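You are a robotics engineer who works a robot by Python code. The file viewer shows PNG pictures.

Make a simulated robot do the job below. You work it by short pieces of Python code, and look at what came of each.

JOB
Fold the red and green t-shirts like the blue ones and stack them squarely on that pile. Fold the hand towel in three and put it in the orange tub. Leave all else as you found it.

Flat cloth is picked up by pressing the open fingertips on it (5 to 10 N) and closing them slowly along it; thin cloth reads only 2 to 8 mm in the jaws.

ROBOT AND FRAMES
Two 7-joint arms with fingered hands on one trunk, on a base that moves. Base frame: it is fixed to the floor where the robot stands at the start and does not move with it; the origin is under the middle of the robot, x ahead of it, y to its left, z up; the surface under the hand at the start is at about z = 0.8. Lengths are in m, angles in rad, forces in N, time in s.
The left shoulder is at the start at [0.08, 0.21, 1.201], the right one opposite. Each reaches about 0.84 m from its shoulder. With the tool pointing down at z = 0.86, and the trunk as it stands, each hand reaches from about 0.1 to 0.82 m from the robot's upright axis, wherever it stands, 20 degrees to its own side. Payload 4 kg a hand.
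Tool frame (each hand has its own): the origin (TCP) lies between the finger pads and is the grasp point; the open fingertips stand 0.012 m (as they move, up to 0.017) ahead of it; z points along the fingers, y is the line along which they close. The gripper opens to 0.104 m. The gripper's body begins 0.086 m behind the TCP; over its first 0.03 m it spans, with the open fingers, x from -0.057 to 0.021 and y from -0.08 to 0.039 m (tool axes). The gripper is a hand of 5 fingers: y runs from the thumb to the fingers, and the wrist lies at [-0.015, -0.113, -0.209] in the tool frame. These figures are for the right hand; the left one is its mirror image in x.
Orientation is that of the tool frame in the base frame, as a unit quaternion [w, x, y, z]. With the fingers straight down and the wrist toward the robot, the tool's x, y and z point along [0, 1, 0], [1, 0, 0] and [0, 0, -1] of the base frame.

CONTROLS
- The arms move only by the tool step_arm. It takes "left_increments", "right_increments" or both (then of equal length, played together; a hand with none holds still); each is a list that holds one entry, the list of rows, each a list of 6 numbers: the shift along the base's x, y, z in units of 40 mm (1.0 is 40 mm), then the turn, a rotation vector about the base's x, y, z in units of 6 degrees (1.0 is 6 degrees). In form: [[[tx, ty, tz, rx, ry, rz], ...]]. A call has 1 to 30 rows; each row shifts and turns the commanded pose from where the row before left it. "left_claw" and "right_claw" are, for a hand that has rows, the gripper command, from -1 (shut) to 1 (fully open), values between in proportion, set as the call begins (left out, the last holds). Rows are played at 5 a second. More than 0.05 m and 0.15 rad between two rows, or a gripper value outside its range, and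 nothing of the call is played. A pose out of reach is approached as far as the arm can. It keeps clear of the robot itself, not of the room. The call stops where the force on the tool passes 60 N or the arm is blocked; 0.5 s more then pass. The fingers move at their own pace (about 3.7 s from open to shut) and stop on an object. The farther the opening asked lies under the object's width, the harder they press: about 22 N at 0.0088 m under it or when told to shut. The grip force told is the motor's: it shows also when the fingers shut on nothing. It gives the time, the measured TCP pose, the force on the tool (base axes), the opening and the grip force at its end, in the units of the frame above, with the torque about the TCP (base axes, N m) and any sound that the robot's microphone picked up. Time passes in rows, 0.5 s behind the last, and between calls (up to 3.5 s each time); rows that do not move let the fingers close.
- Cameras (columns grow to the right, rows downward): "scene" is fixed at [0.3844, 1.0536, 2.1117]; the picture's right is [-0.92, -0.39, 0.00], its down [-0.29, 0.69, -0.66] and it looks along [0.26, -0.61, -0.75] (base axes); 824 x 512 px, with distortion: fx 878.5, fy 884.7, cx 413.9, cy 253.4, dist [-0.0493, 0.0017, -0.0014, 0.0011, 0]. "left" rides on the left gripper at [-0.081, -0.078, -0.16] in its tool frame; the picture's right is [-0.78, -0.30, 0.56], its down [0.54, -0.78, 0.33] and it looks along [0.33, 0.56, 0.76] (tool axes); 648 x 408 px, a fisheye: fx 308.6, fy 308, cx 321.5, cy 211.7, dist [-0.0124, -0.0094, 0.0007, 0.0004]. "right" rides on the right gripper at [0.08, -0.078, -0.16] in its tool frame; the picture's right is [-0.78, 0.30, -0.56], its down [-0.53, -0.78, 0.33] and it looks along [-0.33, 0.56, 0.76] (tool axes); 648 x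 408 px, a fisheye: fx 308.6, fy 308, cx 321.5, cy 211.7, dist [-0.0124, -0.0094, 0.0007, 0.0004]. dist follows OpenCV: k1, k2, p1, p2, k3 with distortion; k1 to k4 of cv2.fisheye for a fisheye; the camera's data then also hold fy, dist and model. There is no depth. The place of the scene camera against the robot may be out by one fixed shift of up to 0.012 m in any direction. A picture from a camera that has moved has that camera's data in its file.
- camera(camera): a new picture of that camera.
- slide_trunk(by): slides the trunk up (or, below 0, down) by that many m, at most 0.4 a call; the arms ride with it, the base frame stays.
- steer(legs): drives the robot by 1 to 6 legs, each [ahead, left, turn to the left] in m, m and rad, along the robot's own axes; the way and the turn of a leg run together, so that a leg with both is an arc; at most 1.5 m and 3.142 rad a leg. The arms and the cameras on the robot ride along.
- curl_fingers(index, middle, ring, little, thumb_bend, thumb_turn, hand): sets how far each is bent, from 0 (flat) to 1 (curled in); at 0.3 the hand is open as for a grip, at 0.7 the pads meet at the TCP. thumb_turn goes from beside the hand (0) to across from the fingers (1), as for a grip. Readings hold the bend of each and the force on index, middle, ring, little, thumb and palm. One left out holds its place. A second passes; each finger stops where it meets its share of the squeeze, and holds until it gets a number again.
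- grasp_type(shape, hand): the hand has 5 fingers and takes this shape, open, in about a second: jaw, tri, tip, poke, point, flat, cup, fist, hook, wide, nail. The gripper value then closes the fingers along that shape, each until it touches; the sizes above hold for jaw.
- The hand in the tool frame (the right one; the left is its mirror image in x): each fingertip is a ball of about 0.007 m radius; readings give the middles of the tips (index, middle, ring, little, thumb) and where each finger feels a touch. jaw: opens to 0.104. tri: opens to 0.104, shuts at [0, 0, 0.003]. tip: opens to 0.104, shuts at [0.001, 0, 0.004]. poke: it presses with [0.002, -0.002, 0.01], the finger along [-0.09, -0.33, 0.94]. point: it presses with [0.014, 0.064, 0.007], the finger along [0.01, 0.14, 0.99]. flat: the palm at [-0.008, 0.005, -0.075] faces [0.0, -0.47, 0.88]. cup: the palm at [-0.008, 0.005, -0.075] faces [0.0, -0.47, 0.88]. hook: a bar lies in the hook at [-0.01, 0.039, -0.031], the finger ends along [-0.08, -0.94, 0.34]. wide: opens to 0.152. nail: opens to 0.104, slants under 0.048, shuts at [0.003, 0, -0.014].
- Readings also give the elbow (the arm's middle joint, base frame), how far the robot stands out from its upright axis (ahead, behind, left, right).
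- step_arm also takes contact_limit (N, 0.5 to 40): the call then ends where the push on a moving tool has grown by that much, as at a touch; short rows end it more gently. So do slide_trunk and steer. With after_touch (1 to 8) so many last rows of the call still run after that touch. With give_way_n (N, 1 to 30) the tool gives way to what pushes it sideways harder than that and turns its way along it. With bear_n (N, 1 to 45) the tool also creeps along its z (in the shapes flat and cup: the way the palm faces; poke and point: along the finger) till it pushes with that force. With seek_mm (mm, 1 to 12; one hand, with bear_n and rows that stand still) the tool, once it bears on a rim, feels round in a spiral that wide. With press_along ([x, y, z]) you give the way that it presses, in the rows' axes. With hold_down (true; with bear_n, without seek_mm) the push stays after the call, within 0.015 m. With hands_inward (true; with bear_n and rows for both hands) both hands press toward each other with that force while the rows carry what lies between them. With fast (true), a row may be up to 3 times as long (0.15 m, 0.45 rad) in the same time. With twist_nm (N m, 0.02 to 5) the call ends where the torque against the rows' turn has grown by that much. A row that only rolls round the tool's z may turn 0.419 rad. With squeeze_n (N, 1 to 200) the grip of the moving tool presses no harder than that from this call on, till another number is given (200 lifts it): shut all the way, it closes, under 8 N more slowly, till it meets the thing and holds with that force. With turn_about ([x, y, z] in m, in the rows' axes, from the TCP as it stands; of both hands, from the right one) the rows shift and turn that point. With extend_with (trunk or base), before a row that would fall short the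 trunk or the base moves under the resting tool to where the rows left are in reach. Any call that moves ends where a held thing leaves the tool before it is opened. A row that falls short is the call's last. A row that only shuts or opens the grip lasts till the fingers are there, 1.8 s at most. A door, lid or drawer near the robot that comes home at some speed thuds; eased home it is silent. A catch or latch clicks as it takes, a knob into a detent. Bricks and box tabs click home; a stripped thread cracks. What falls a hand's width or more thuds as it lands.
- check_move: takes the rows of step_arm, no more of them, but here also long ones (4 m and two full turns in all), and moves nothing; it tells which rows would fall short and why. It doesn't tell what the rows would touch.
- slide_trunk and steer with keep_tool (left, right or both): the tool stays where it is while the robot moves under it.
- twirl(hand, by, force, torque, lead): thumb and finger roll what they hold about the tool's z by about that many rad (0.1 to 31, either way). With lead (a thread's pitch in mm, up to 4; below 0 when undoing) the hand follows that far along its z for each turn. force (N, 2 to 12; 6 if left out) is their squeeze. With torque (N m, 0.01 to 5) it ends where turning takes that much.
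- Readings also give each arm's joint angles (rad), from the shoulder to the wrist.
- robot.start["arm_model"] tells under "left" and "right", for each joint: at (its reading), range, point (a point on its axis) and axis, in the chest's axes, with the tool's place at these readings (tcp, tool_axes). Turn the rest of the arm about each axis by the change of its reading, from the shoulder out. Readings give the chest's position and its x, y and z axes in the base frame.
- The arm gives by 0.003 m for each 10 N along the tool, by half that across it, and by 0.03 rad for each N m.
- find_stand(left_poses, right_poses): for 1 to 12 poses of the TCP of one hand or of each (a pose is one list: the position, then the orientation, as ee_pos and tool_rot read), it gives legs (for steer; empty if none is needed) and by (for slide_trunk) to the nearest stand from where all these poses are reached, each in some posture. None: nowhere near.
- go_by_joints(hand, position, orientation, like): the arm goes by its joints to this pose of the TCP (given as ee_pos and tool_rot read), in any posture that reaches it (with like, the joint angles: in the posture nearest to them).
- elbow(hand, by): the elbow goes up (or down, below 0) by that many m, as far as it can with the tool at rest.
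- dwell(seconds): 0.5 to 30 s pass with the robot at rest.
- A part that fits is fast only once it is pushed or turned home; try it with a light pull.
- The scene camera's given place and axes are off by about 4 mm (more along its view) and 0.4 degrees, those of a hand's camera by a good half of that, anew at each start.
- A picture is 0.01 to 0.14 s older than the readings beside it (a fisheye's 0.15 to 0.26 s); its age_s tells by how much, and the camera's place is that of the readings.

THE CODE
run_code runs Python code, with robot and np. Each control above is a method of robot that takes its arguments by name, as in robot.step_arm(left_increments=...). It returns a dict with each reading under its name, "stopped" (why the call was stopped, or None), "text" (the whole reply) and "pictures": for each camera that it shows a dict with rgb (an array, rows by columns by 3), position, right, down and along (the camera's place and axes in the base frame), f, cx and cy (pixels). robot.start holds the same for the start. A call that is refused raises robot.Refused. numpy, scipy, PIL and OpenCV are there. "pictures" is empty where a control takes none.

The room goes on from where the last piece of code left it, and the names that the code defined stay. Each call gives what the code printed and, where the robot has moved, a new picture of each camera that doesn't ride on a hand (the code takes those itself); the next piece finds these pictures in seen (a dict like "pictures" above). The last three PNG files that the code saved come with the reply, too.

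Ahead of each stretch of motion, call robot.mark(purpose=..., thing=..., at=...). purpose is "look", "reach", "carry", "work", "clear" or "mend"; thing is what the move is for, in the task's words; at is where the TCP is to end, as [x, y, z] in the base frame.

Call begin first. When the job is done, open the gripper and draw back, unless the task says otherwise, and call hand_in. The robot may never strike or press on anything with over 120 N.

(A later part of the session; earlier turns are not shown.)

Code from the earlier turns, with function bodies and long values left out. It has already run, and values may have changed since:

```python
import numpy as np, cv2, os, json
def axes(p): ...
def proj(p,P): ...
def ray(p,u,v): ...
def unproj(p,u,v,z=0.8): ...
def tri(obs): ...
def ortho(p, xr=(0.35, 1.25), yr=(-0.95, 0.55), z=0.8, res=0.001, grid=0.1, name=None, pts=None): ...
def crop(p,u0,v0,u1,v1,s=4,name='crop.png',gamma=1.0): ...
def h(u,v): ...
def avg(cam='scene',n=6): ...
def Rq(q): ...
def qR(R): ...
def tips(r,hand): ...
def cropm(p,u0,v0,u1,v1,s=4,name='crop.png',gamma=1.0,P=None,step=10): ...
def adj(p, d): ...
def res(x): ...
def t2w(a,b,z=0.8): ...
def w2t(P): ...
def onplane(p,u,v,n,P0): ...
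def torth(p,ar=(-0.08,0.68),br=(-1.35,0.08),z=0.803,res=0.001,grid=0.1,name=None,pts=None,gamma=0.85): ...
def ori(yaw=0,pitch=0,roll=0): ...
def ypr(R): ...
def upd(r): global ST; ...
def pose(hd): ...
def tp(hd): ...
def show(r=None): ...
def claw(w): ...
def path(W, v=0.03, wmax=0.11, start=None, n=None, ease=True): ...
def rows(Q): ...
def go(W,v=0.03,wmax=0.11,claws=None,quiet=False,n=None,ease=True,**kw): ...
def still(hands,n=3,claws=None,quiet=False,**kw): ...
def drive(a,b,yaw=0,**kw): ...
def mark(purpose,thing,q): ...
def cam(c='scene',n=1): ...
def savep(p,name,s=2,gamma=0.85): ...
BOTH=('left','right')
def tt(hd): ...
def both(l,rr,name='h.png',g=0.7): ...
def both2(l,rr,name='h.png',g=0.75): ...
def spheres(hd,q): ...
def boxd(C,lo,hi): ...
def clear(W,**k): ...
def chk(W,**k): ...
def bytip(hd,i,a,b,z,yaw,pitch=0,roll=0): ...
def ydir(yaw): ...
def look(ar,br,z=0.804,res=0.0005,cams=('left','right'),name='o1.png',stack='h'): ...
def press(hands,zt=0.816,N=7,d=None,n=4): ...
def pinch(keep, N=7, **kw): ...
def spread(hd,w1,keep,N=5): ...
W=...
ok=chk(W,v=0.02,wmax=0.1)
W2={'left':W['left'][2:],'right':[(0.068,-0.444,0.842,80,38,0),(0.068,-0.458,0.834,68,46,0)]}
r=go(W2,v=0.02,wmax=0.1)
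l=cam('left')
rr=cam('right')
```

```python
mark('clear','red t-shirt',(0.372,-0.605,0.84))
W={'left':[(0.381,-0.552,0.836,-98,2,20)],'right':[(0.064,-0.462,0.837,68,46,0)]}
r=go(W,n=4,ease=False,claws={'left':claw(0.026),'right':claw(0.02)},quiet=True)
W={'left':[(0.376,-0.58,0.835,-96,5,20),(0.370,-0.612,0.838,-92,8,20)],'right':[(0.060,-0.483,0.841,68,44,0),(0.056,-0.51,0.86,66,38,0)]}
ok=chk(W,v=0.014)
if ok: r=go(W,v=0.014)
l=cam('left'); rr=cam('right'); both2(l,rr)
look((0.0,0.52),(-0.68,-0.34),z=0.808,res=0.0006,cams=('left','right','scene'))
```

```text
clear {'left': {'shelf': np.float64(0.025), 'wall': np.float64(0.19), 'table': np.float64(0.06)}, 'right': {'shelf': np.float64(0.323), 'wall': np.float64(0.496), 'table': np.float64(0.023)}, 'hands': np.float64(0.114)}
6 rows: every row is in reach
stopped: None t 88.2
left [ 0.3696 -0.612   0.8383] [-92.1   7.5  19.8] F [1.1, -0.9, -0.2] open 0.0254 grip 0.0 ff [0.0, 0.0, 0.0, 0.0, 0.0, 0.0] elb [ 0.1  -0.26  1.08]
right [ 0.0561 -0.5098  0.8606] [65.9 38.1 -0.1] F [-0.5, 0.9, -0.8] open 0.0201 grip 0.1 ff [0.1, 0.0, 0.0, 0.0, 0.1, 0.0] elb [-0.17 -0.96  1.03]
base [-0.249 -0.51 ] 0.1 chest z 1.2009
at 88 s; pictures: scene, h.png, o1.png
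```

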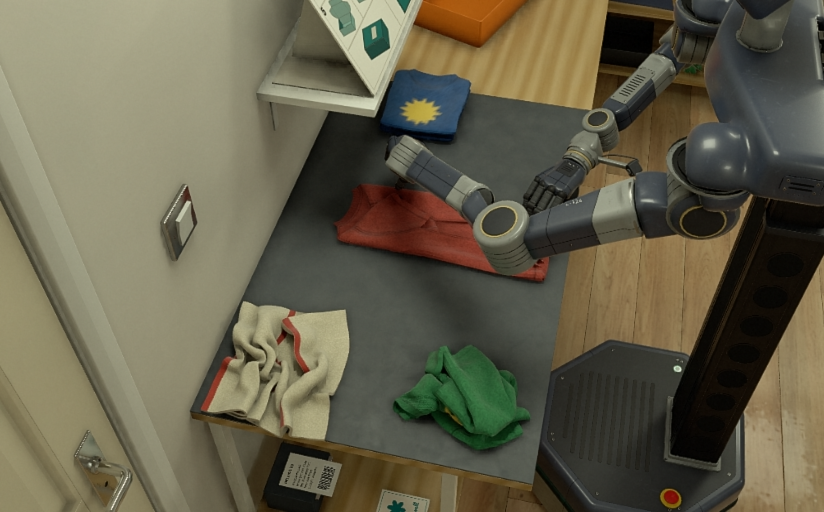

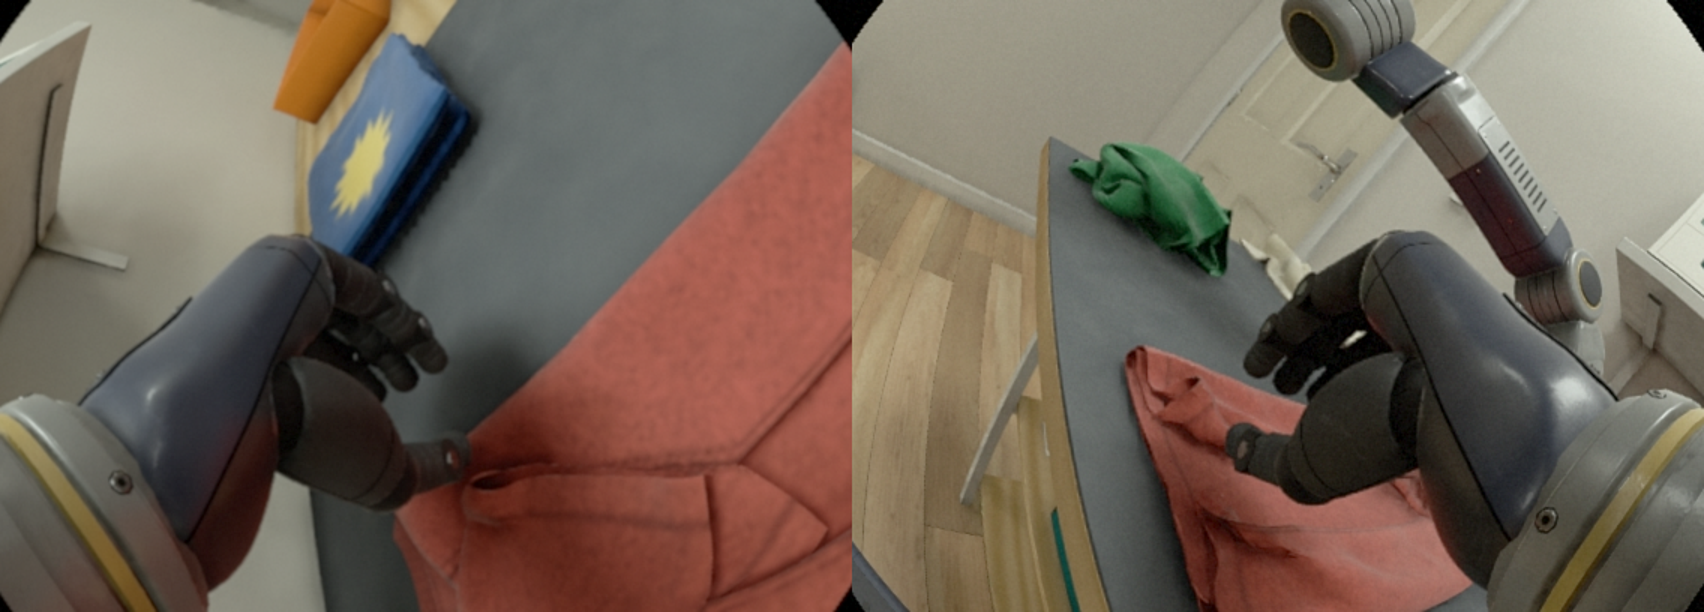

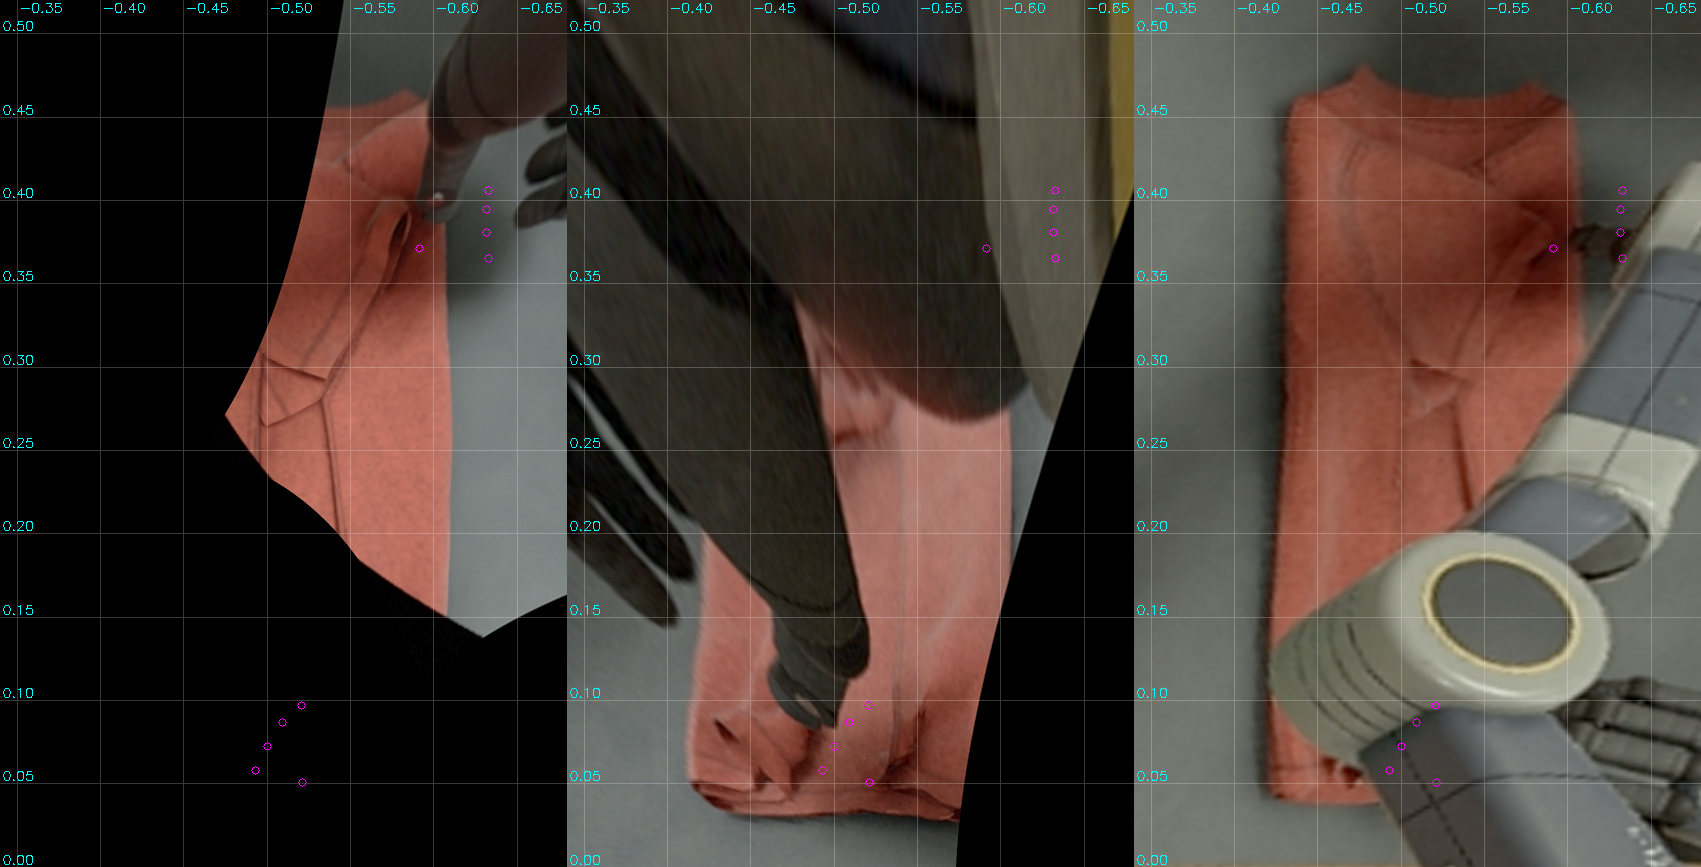

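```python
w0=0.030
gl=np.array([0.043,-0.434])+ydir(-27)*(w0/2+0.007)
gr=np.array([0.043,-0.582])+ydir(27)*(w0/2+0.007)
W={'left':[(0.34,-0.58,0.87,-86,8,18),(0.20,-0.46,0.89,-58,5,6),(0.09,-0.44,0.865,-35,2,-3),(*gl,0.838,-27,0,-4)],
   'right':[(0.056,-0.53,0.87,60,32,0),(0.058,-0.565,0.875,45,16,2),(0.06,-0.574,0.86,33,5,3),(*gr,0.838,27,0,4)]}
print(gl,gr,spheres('left',W['left'][-1])[0][0].round(3),spheres('right',W['right'][-1])[0][0].round(3))
ok=chk(W,v=0.036)
```

```text
[ 0.06260214 -0.44398779] [ 0.06260214 -0.57201221] [-0.025 -0.366  1.045] [-0.025 -0.65   1.045]
clear {'left': {'shelf': np.float64(0.03), 'wall': np.float64(0.204), 'table': np.float64(0.057)}, 'right': {'shelf': np.float64(0.299), 'wall': np.float64(0.463), 'table': np.float64(0.057)}, 'hands': np.float64(0.017)}
14 rows: every row is in reach
at 88 s; pictures: scene
```

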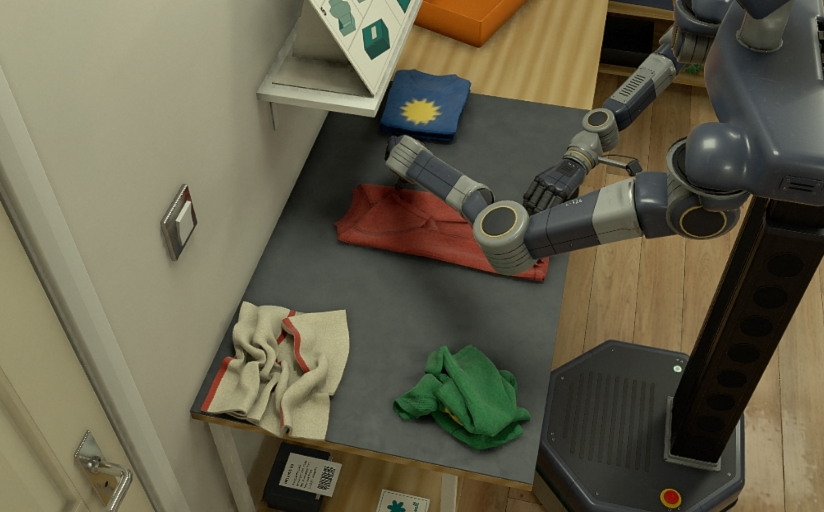

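```python
mark('reach','red t-shirt',(*gl,0.815))
r=go(W,v=0.036,claws={'left':claw(w0),'right':claw(w0)})
look((0.0,0.32),(-0.68,-0.34),z=0.808,res=0.0005,cams=('left','right'))
l=cam('left'); rr=cam('right'); both2(l,rr)
```

```text
stopped: None t 92.8
left [ 0.0625 -0.4432  0.8375] [-27.    0.   -3.9] F [0.8, 0.6, -0.6] open 0.0285 grip 0.0 ff [0.1, 0.0, 0.1, 0.0, 0.0, 0.0] elb [-0.09 -0.07  1.02]
right [ 0.0621 -0.5716  0.8378] [27.   0.   4.1] F [-1.1, -0.5, 1.1] open 0.0291 grip 0.1 ff [0.0, 0.0, 0.0, 0.1, 0.0, 0.1] elb [-0.19 -0.88  0.95]
base [-0.249 -0.51 ] 0.1 chest z 1.2006
at 93 s; pictures: scene, o1.png, h.png
```

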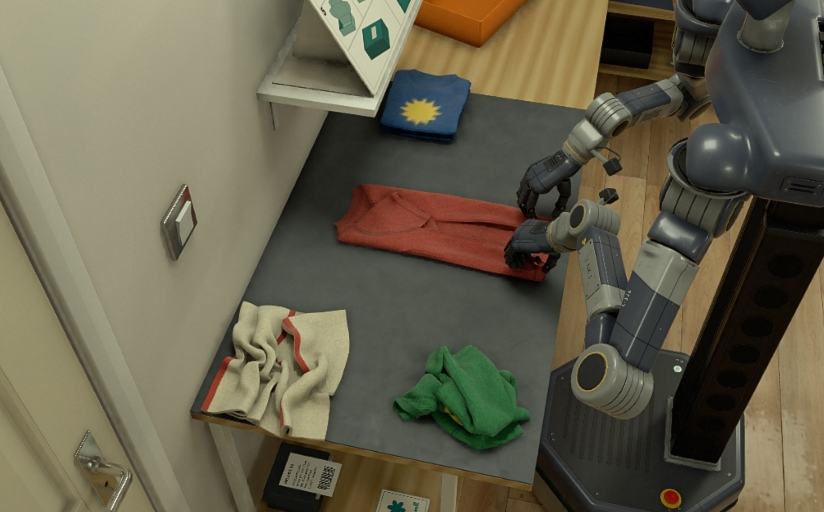

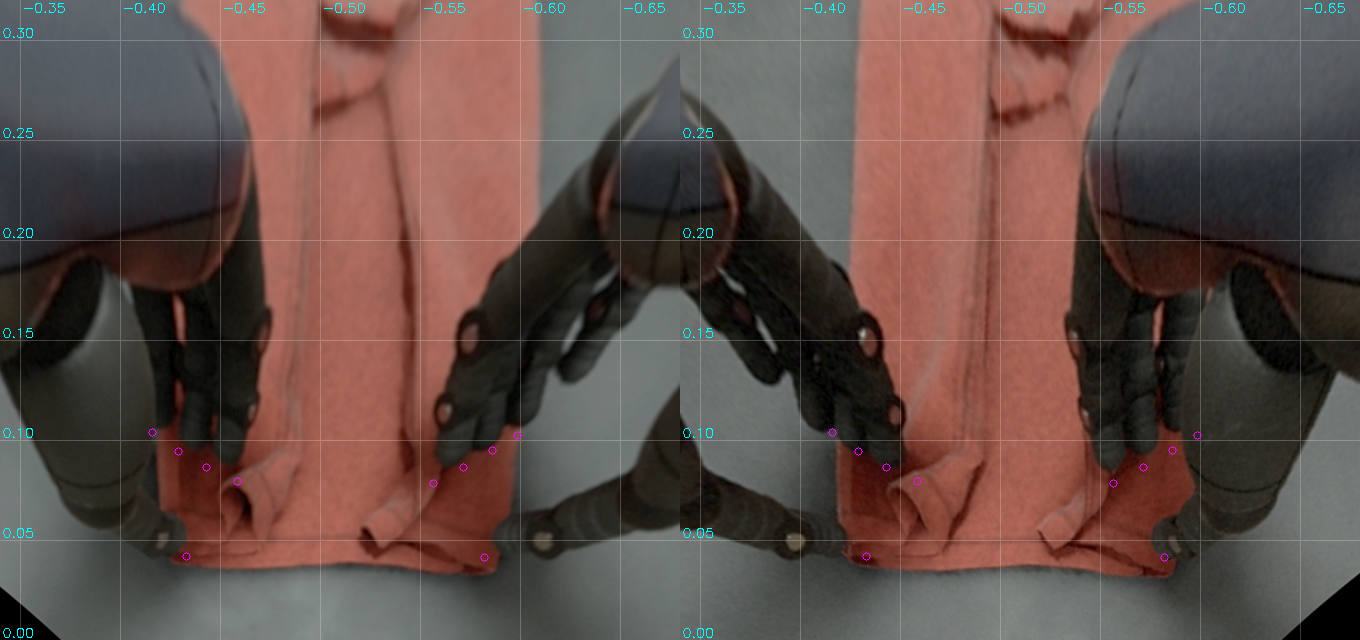

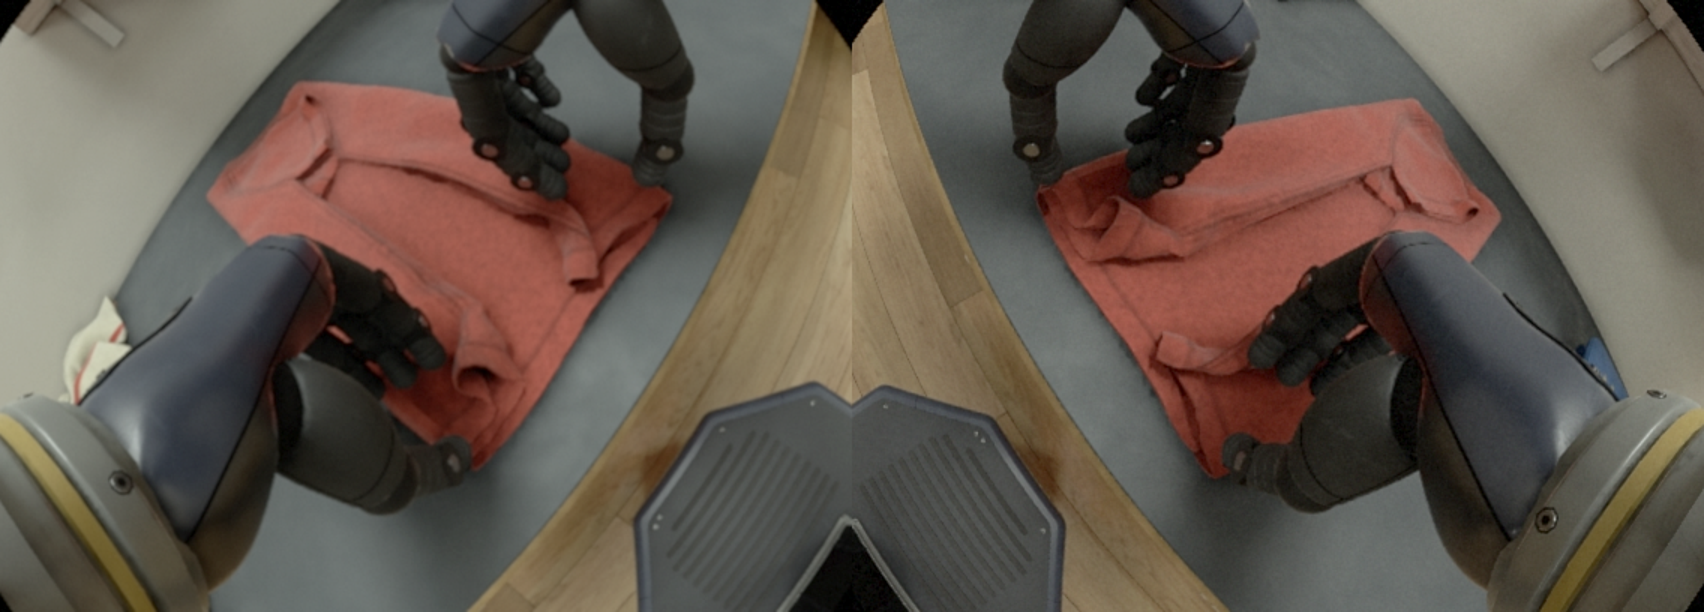

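```python
r=press(BOTH,zt=0.819,d={'left':(0.002,-0.002),'right':(0.0,0.002)}); show(r)
r=pinch({'left':1,'right':1})
l=cam('left'); rr=cam('right'); both2(l,rr)
```

```text
stopped: None t 94.5
left [ 0.0646 -0.4457  0.8152] [-26.9   0.4  -3.9] F [0.1, 0.3, 7.3] open 0.0298 grip 0.1 ff [0.0, 0.1, 0.0, 0.1, 0.1, 0.1] elb [-0.09 -0.07  1.02]
right [ 0.0626 -0.5688  0.8161] [27.   0.4  4. ] F [-0.6, -1.9, 7.9] open 0.0282 grip 0.1 ff [0.0, 0.1, 0.0, 0.0, 0.0, 0.0] elb [-0.19 -0.89  0.95]
base [-0.249 -0.51 ] 0.1 chest z 1.2007
stopped: None t 96.6
left [ 0.0769 -0.4531  0.8152] [-27.2   0.   -4. ] F [-1.2, 0.4, 5.9] open 0.0 grip 22.1 ff [0.1, 0.0, 0.0, 0.0, 0.0, 0.0] elb [-0.08 -0.08  1.01]
right [ 0.0747 -0.5624  0.8167] [27.1  0.3  4.1] F [-1.6, 1.1, 7.2] open 0.0 grip 22.0 ff [0.1, 0.0, 0.0, 0.0, 0.0, 0.1] elb [-0.19 -0.88  0.94]
base [-0.249 -0.51 ] 0.1 chest z 1.2006
at 97 s; pictures: scene, h.png
```

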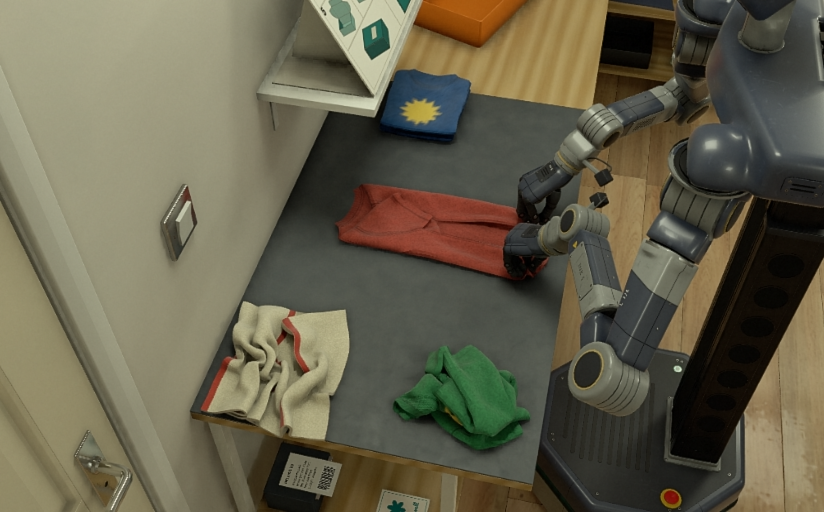

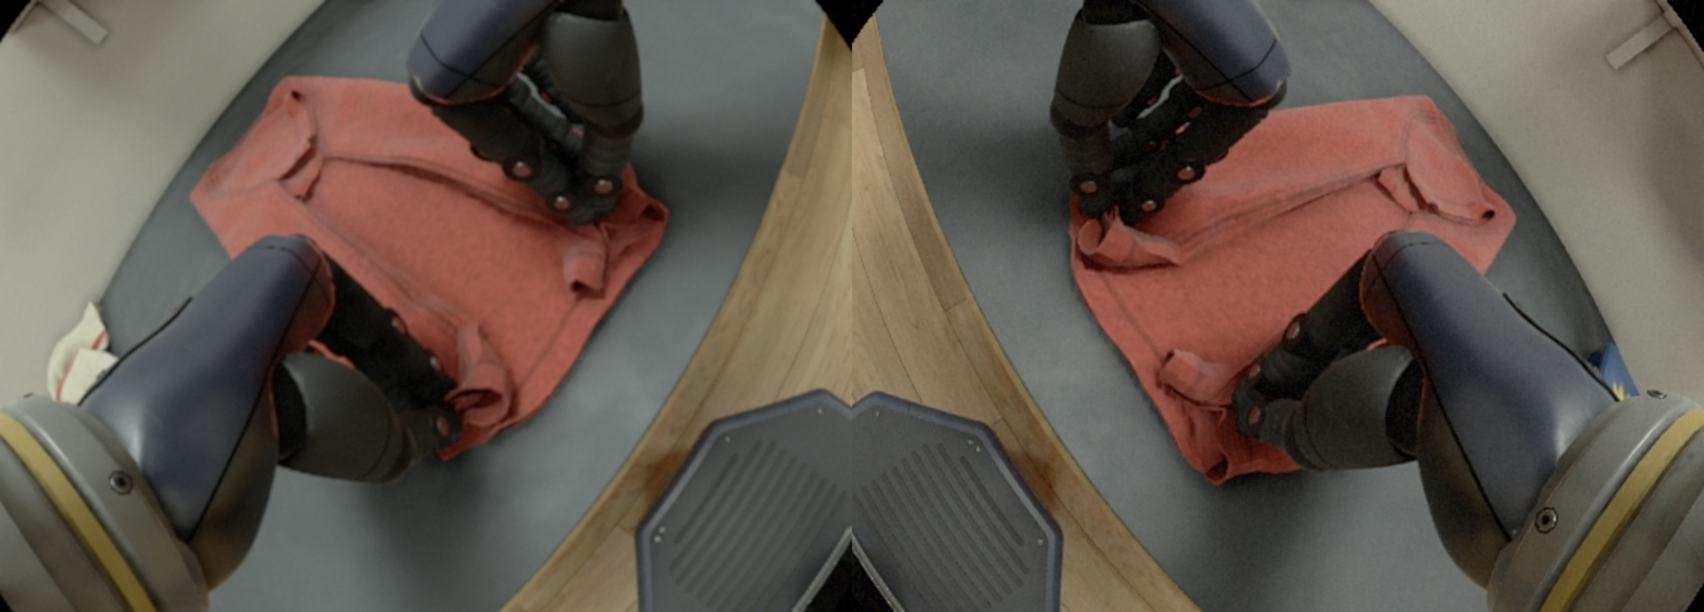

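```python
mark('work','red t-shirt',(0.40,-0.52,0.84))
W={'left':[(0.09,-0.451,0.875,-27,0,-4)],'right':[(0.088,-0.567,0.875,27,0,4)]}
r=go(W,v=0.018)
l=cam('left'); rr=cam('right'); both2(l,rr)
s=cam(n=2); cropm(s,440,160,620,310,6,'c1.png',0.7,step=0)
```

```text
stopped: None t 98.7
left [ 0.0911 -0.4506  0.8717] [-27.    0.   -3.9] F [-0.2, -0.3, -0.8] open 0.0 grip 21.6 ff [0.0, 0.0, 0.0, 0.0, 0.0, 0.0] elb [-0.06 -0.08  1.02]
right [ 0.0886 -0.5675  0.8722] [27.   0.   4.1] F [-0.8, 0.7, -1.1] open 0.0 grip 21.8 ff [0.1, 0.0, 0.0, 0.0, 0.0, 0.1] elb [-0.17 -0.85  0.93]
base [-0.249 -0.51 ] 0.1 chest z 1.2005
at 99 s; pictures: scene, h.png, c1.png
```

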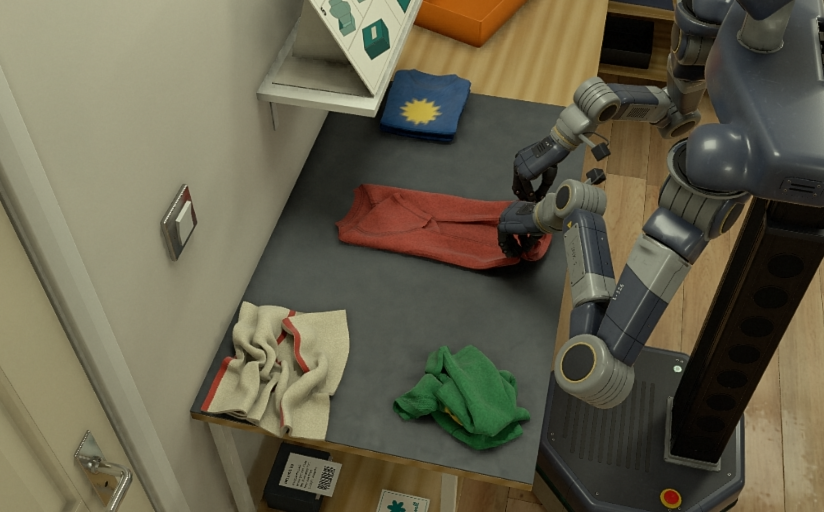

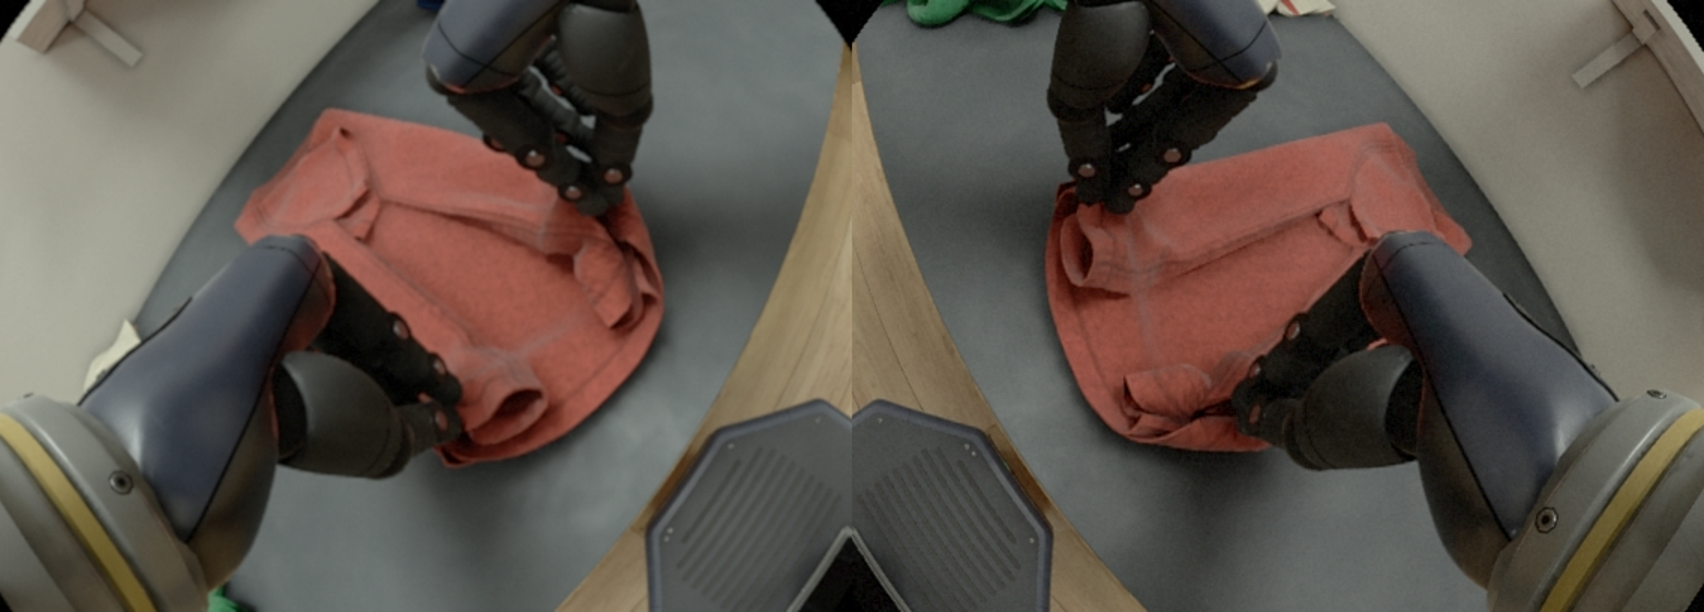

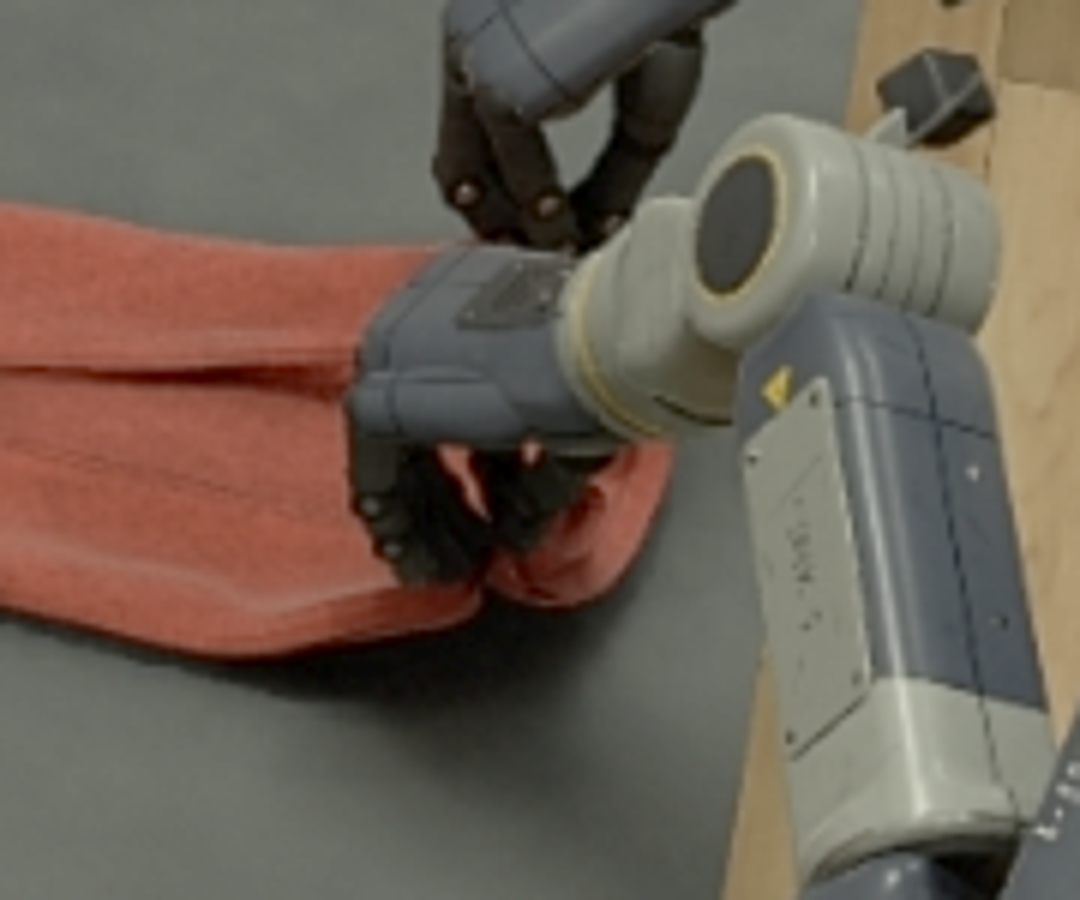

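```python
W={'left':[(0.14,-0.447,0.93,-26,2,-4),(0.235,-0.450,0.962,-25,6,-4),(0.33,-0.453,0.93,-24,10,-4),(0.385,-0.455,0.885,-22,6,-4),(0.405,-0.456,0.852,-22,0,-4)],
   'right':[(0.14,-0.575,0.93,26,2,4),(0.235,-0.581,0.962,25,6,4),(0.33,-0.585,0.93,24,10,4),(0.385,-0.587,0.885,22,6,4),(0.405,-0.588,0.852,22,0,4)]}
ok=chk(W,v=0.022)
if ok:
    r=go({k:v[:3] for k,v in W.items()},v=0.022)
    l=cam('left'); rr=cam('right'); both2(l,rr)
    s=cam(n=2); cropm(s,320,120,560,310,5,'c1.png',0.7,step=0)
```

```text
clear {'left': {'shelf': np.float64(0.055), 'wall': np.float64(0.121), 'table': np.float64(0.071)}, 'right': {'shelf': np.float64(0.012), 'wall': np.float64(0.121), 'table': np.float64(0.071)}, 'hands': np.float64(0.004)}
21 rows: every row is in reach
stopped: None t 102.3
left [ 0.3307 -0.4532  0.9294] [-23.9  10.2  -4.1] F [-1.3, -0.3, -0.7] open 0.0 grip 22.0 ff [0.0, 0.1, 0.0, 0.0, 0.1, 0.0] elb [ 0.03 -0.13  1.06]
right [ 0.3298 -0.5848  0.9303] [23.8  9.6  4.1] F [-0.9, 1.7, 0.8] open 0.0 grip 21.9 ff [0.0, 0.1, 0.0, 0.0, 0.1, 0.0] elb [-0.01 -0.83  0.98]
base [-0.249 -0.51 ] 0.1 chest z 1.2014
at 103 s; pictures: scene, h.png, c1.png
```

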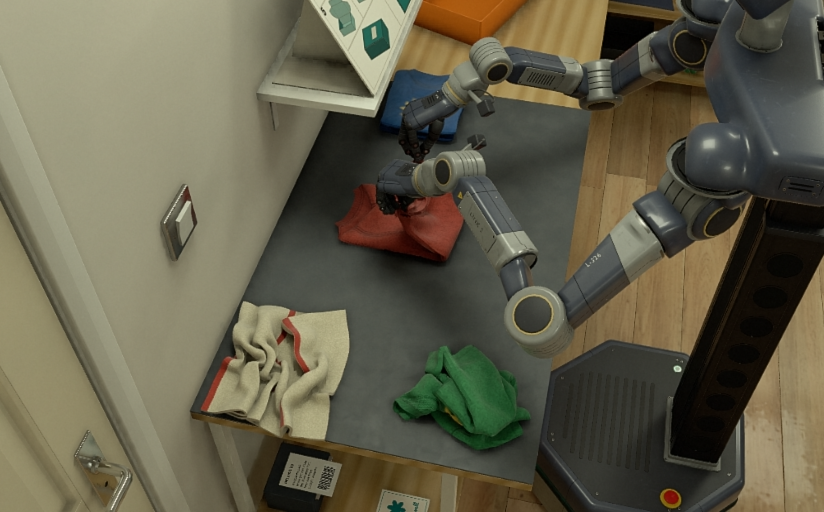

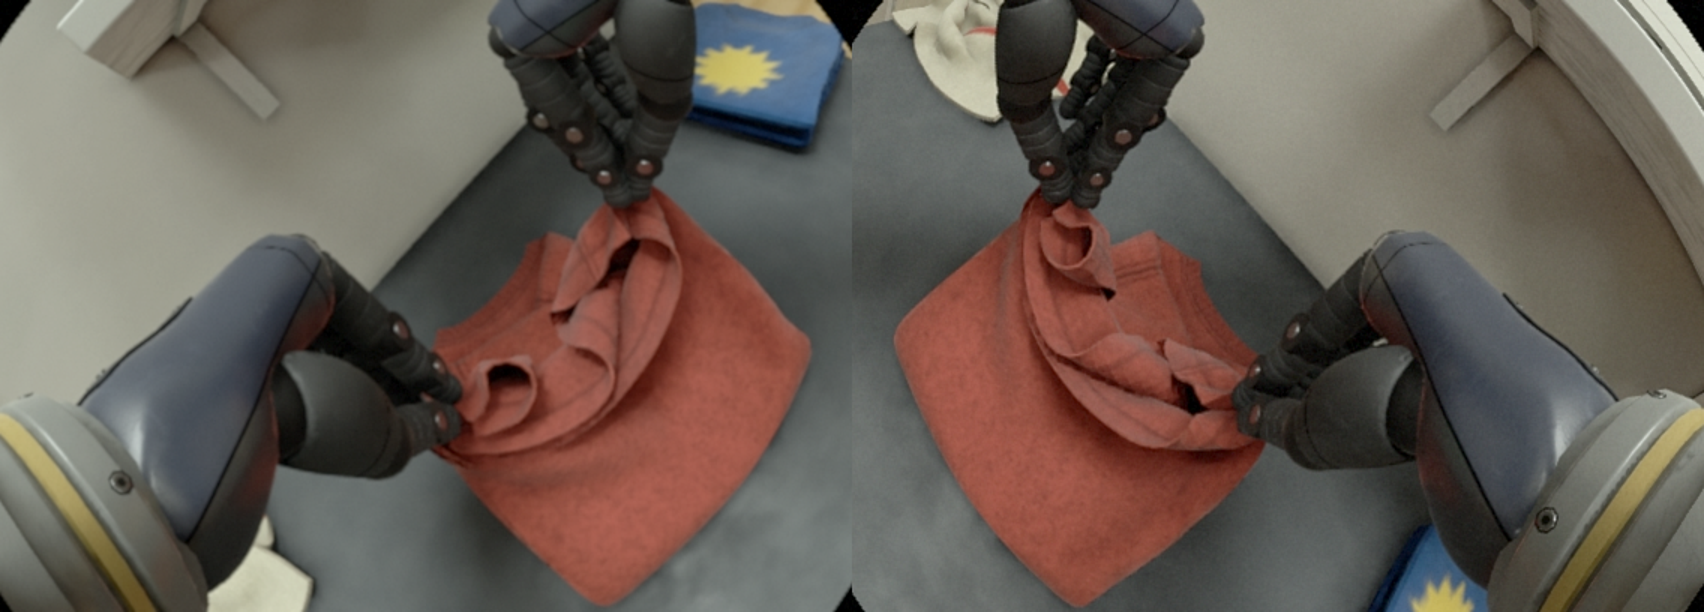

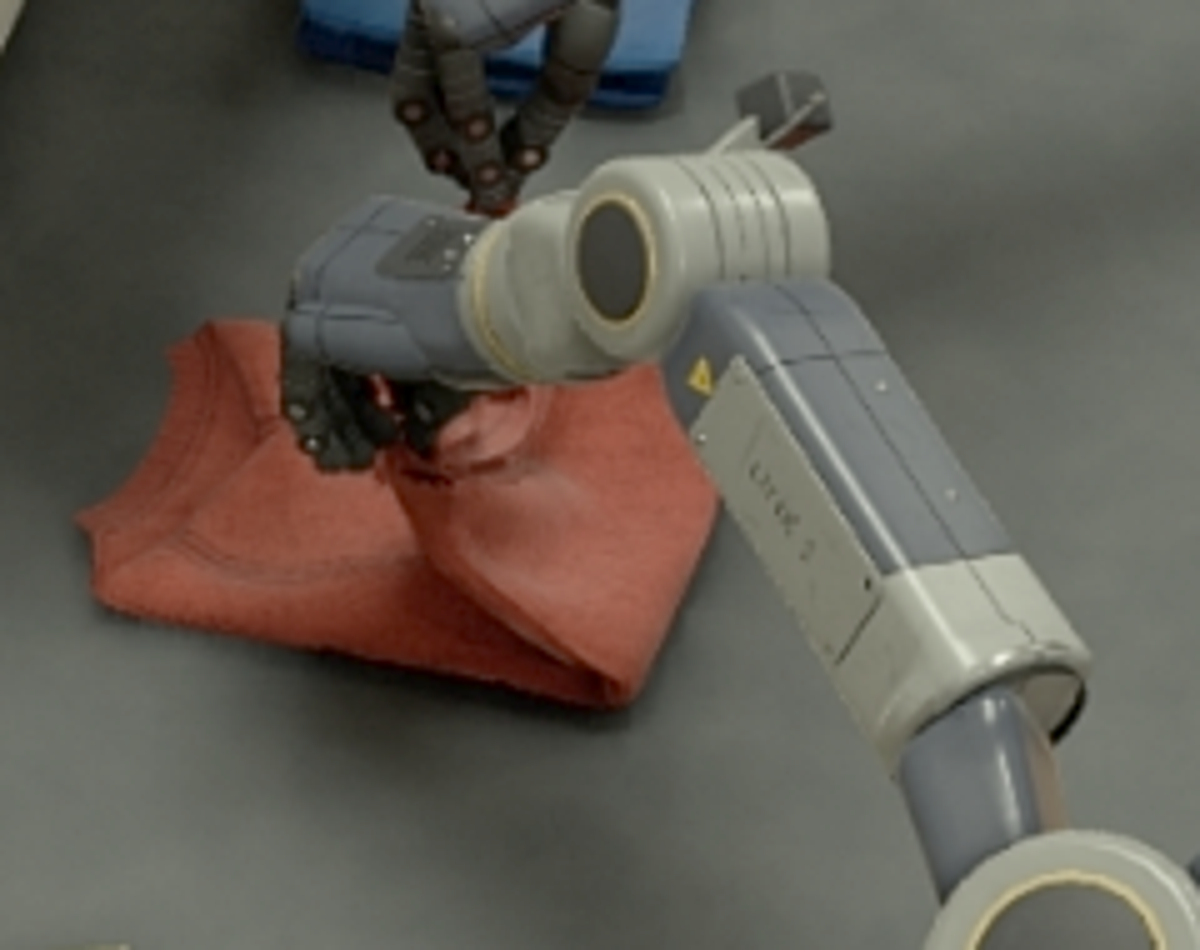

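```python
W={'left':[(0.375,-0.444,0.89,-22,12,-4),(0.402,-0.438,0.852,-20,6,-4)],
   'right':[(0.375,-0.596,0.89,22,12,4),(0.402,-0.602,0.852,20,6,4)]}
ok=chk(W,v=0.016)
if ok:
    r=go(W,v=0.016)
    l=cam('left'); rr=cam('right'); both2(l,rr)
    look((0.18,0.52),(-0.68,-0.36),z=0.812,res=0.0006,cams=('left','right','scene'))
```

```text
clear {'left': {'shelf': np.float64(0.062), 'wall': np.float64(0.129), 'table': np.float64(0.075)}, 'right': {'shelf': np.float64(0.041), 'wall': np.float64(0.129), 'table': np.float64(0.075)}, 'hands': np.float64(0.033)}
8 rows: every row is in reach
stopped: None t 104.7
left [ 0.4014 -0.4376  0.8527] [-19.7   6.1  -4.1] F [0.3, -0.2, 0.1] open 0.0 grip 22.3 ff [0.0, 0.0, 0.0, 0.0, 0.0, 0.0] elb [ 0.06 -0.16  1.06]
right [ 0.4019 -0.602   0.8517] [20.1  6.1  3.8] F [-0.2, 1.4, 1.1] open 0.0 grip 22.1 ff [0.0, 0.0, 0.1, 0.1, 0.0, 0.0] elb [ 0.02 -0.81  0.99]
base [-0.249 -0.51 ] 0.1 chest z 1.2004
at 108 s; pictures: scene, h.png, o1.png
```

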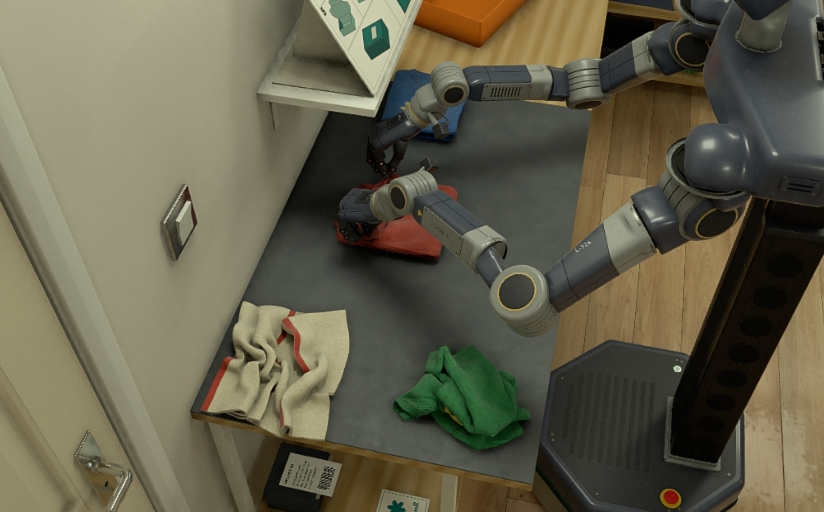

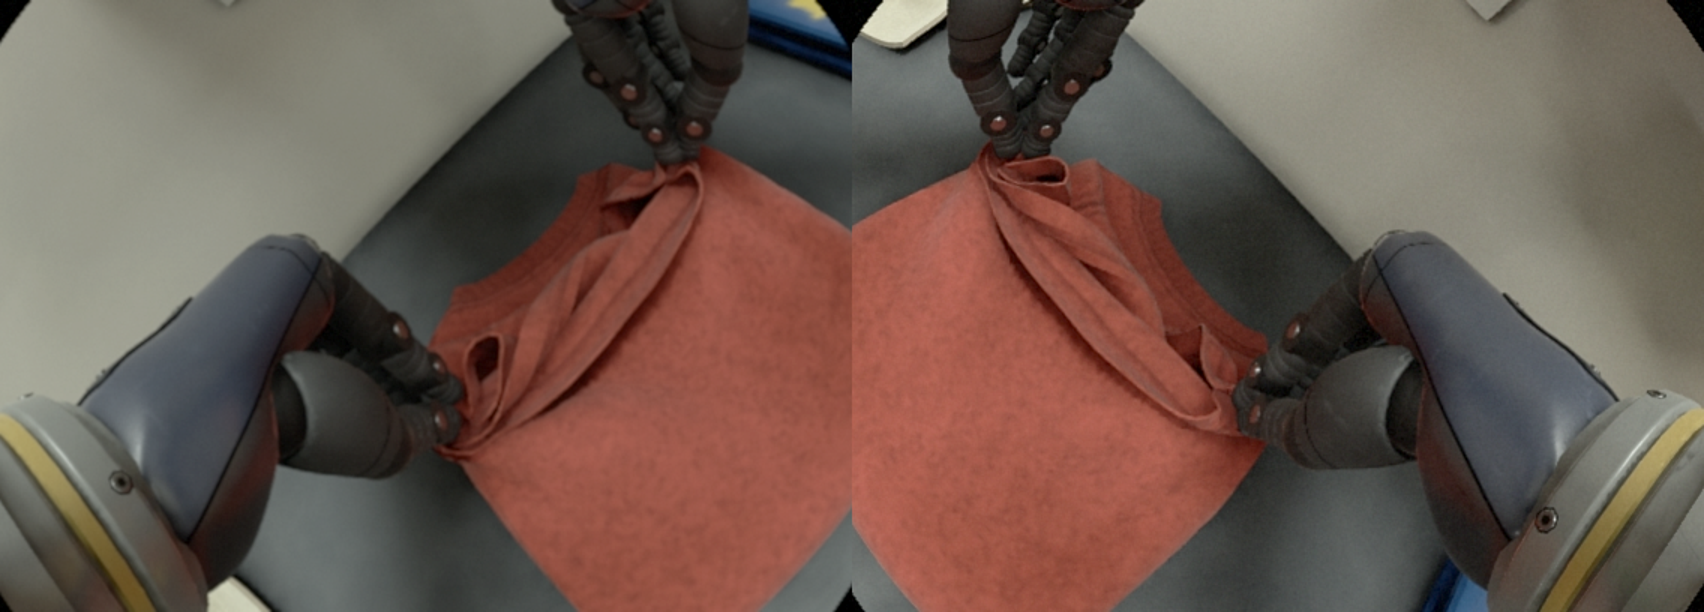

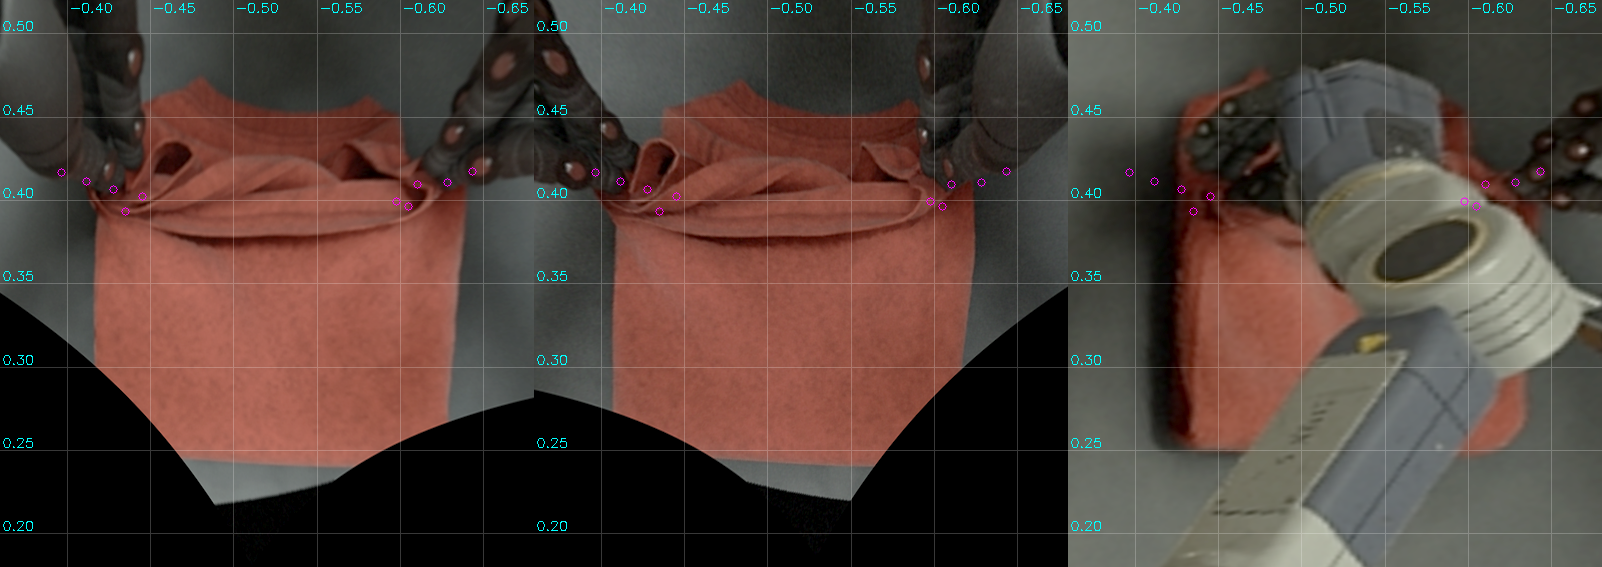

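```python
W={'left':[(0.413,-0.443,0.845,-19,3,-4)],'right':[(0.413,-0.597,0.845,19,3,4)]}
r=go(W,v=0.008,quiet=True)
mark('clear','red t-shirt',(0.425,-0.52,0.846))
W={'left':[(0.425,-0.444,0.846,-19,4,-4)],'right':[(0.425,-0.596,0.846,19,4,4)]}
r=go(W,n=5,ease=False,claws={'left':claw(0.034),'right':claw(0.034)})
l=cam('left'); rr=cam('right'); both2(l,rr)
```

```text
stopped: None t 114.8
left [ 0.4242 -0.4435  0.8452] [-18.7   3.5  -4. ] F [-0.6, 0.0, -1.3] open 0.036 grip 0.0 ff [0.1, 0.0, 0.1, 0.0, 0.0, 0.0] elb [ 0.07 -0.19  1.07]
right [ 0.4248 -0.5962  0.8456] [18.8  3.5  3.5] F [0.5, 0.4, 0.4] open 0.0341 grip 0.1 ff [0.0, 0.0, 0.0, 0.1, 0.0, 0.0] elb [ 0.05 -0.8   1.01]
base [-0.249 -0.51 ] 0.1 chest z 1.2004
at 115 s; pictures: scene, h.png
```

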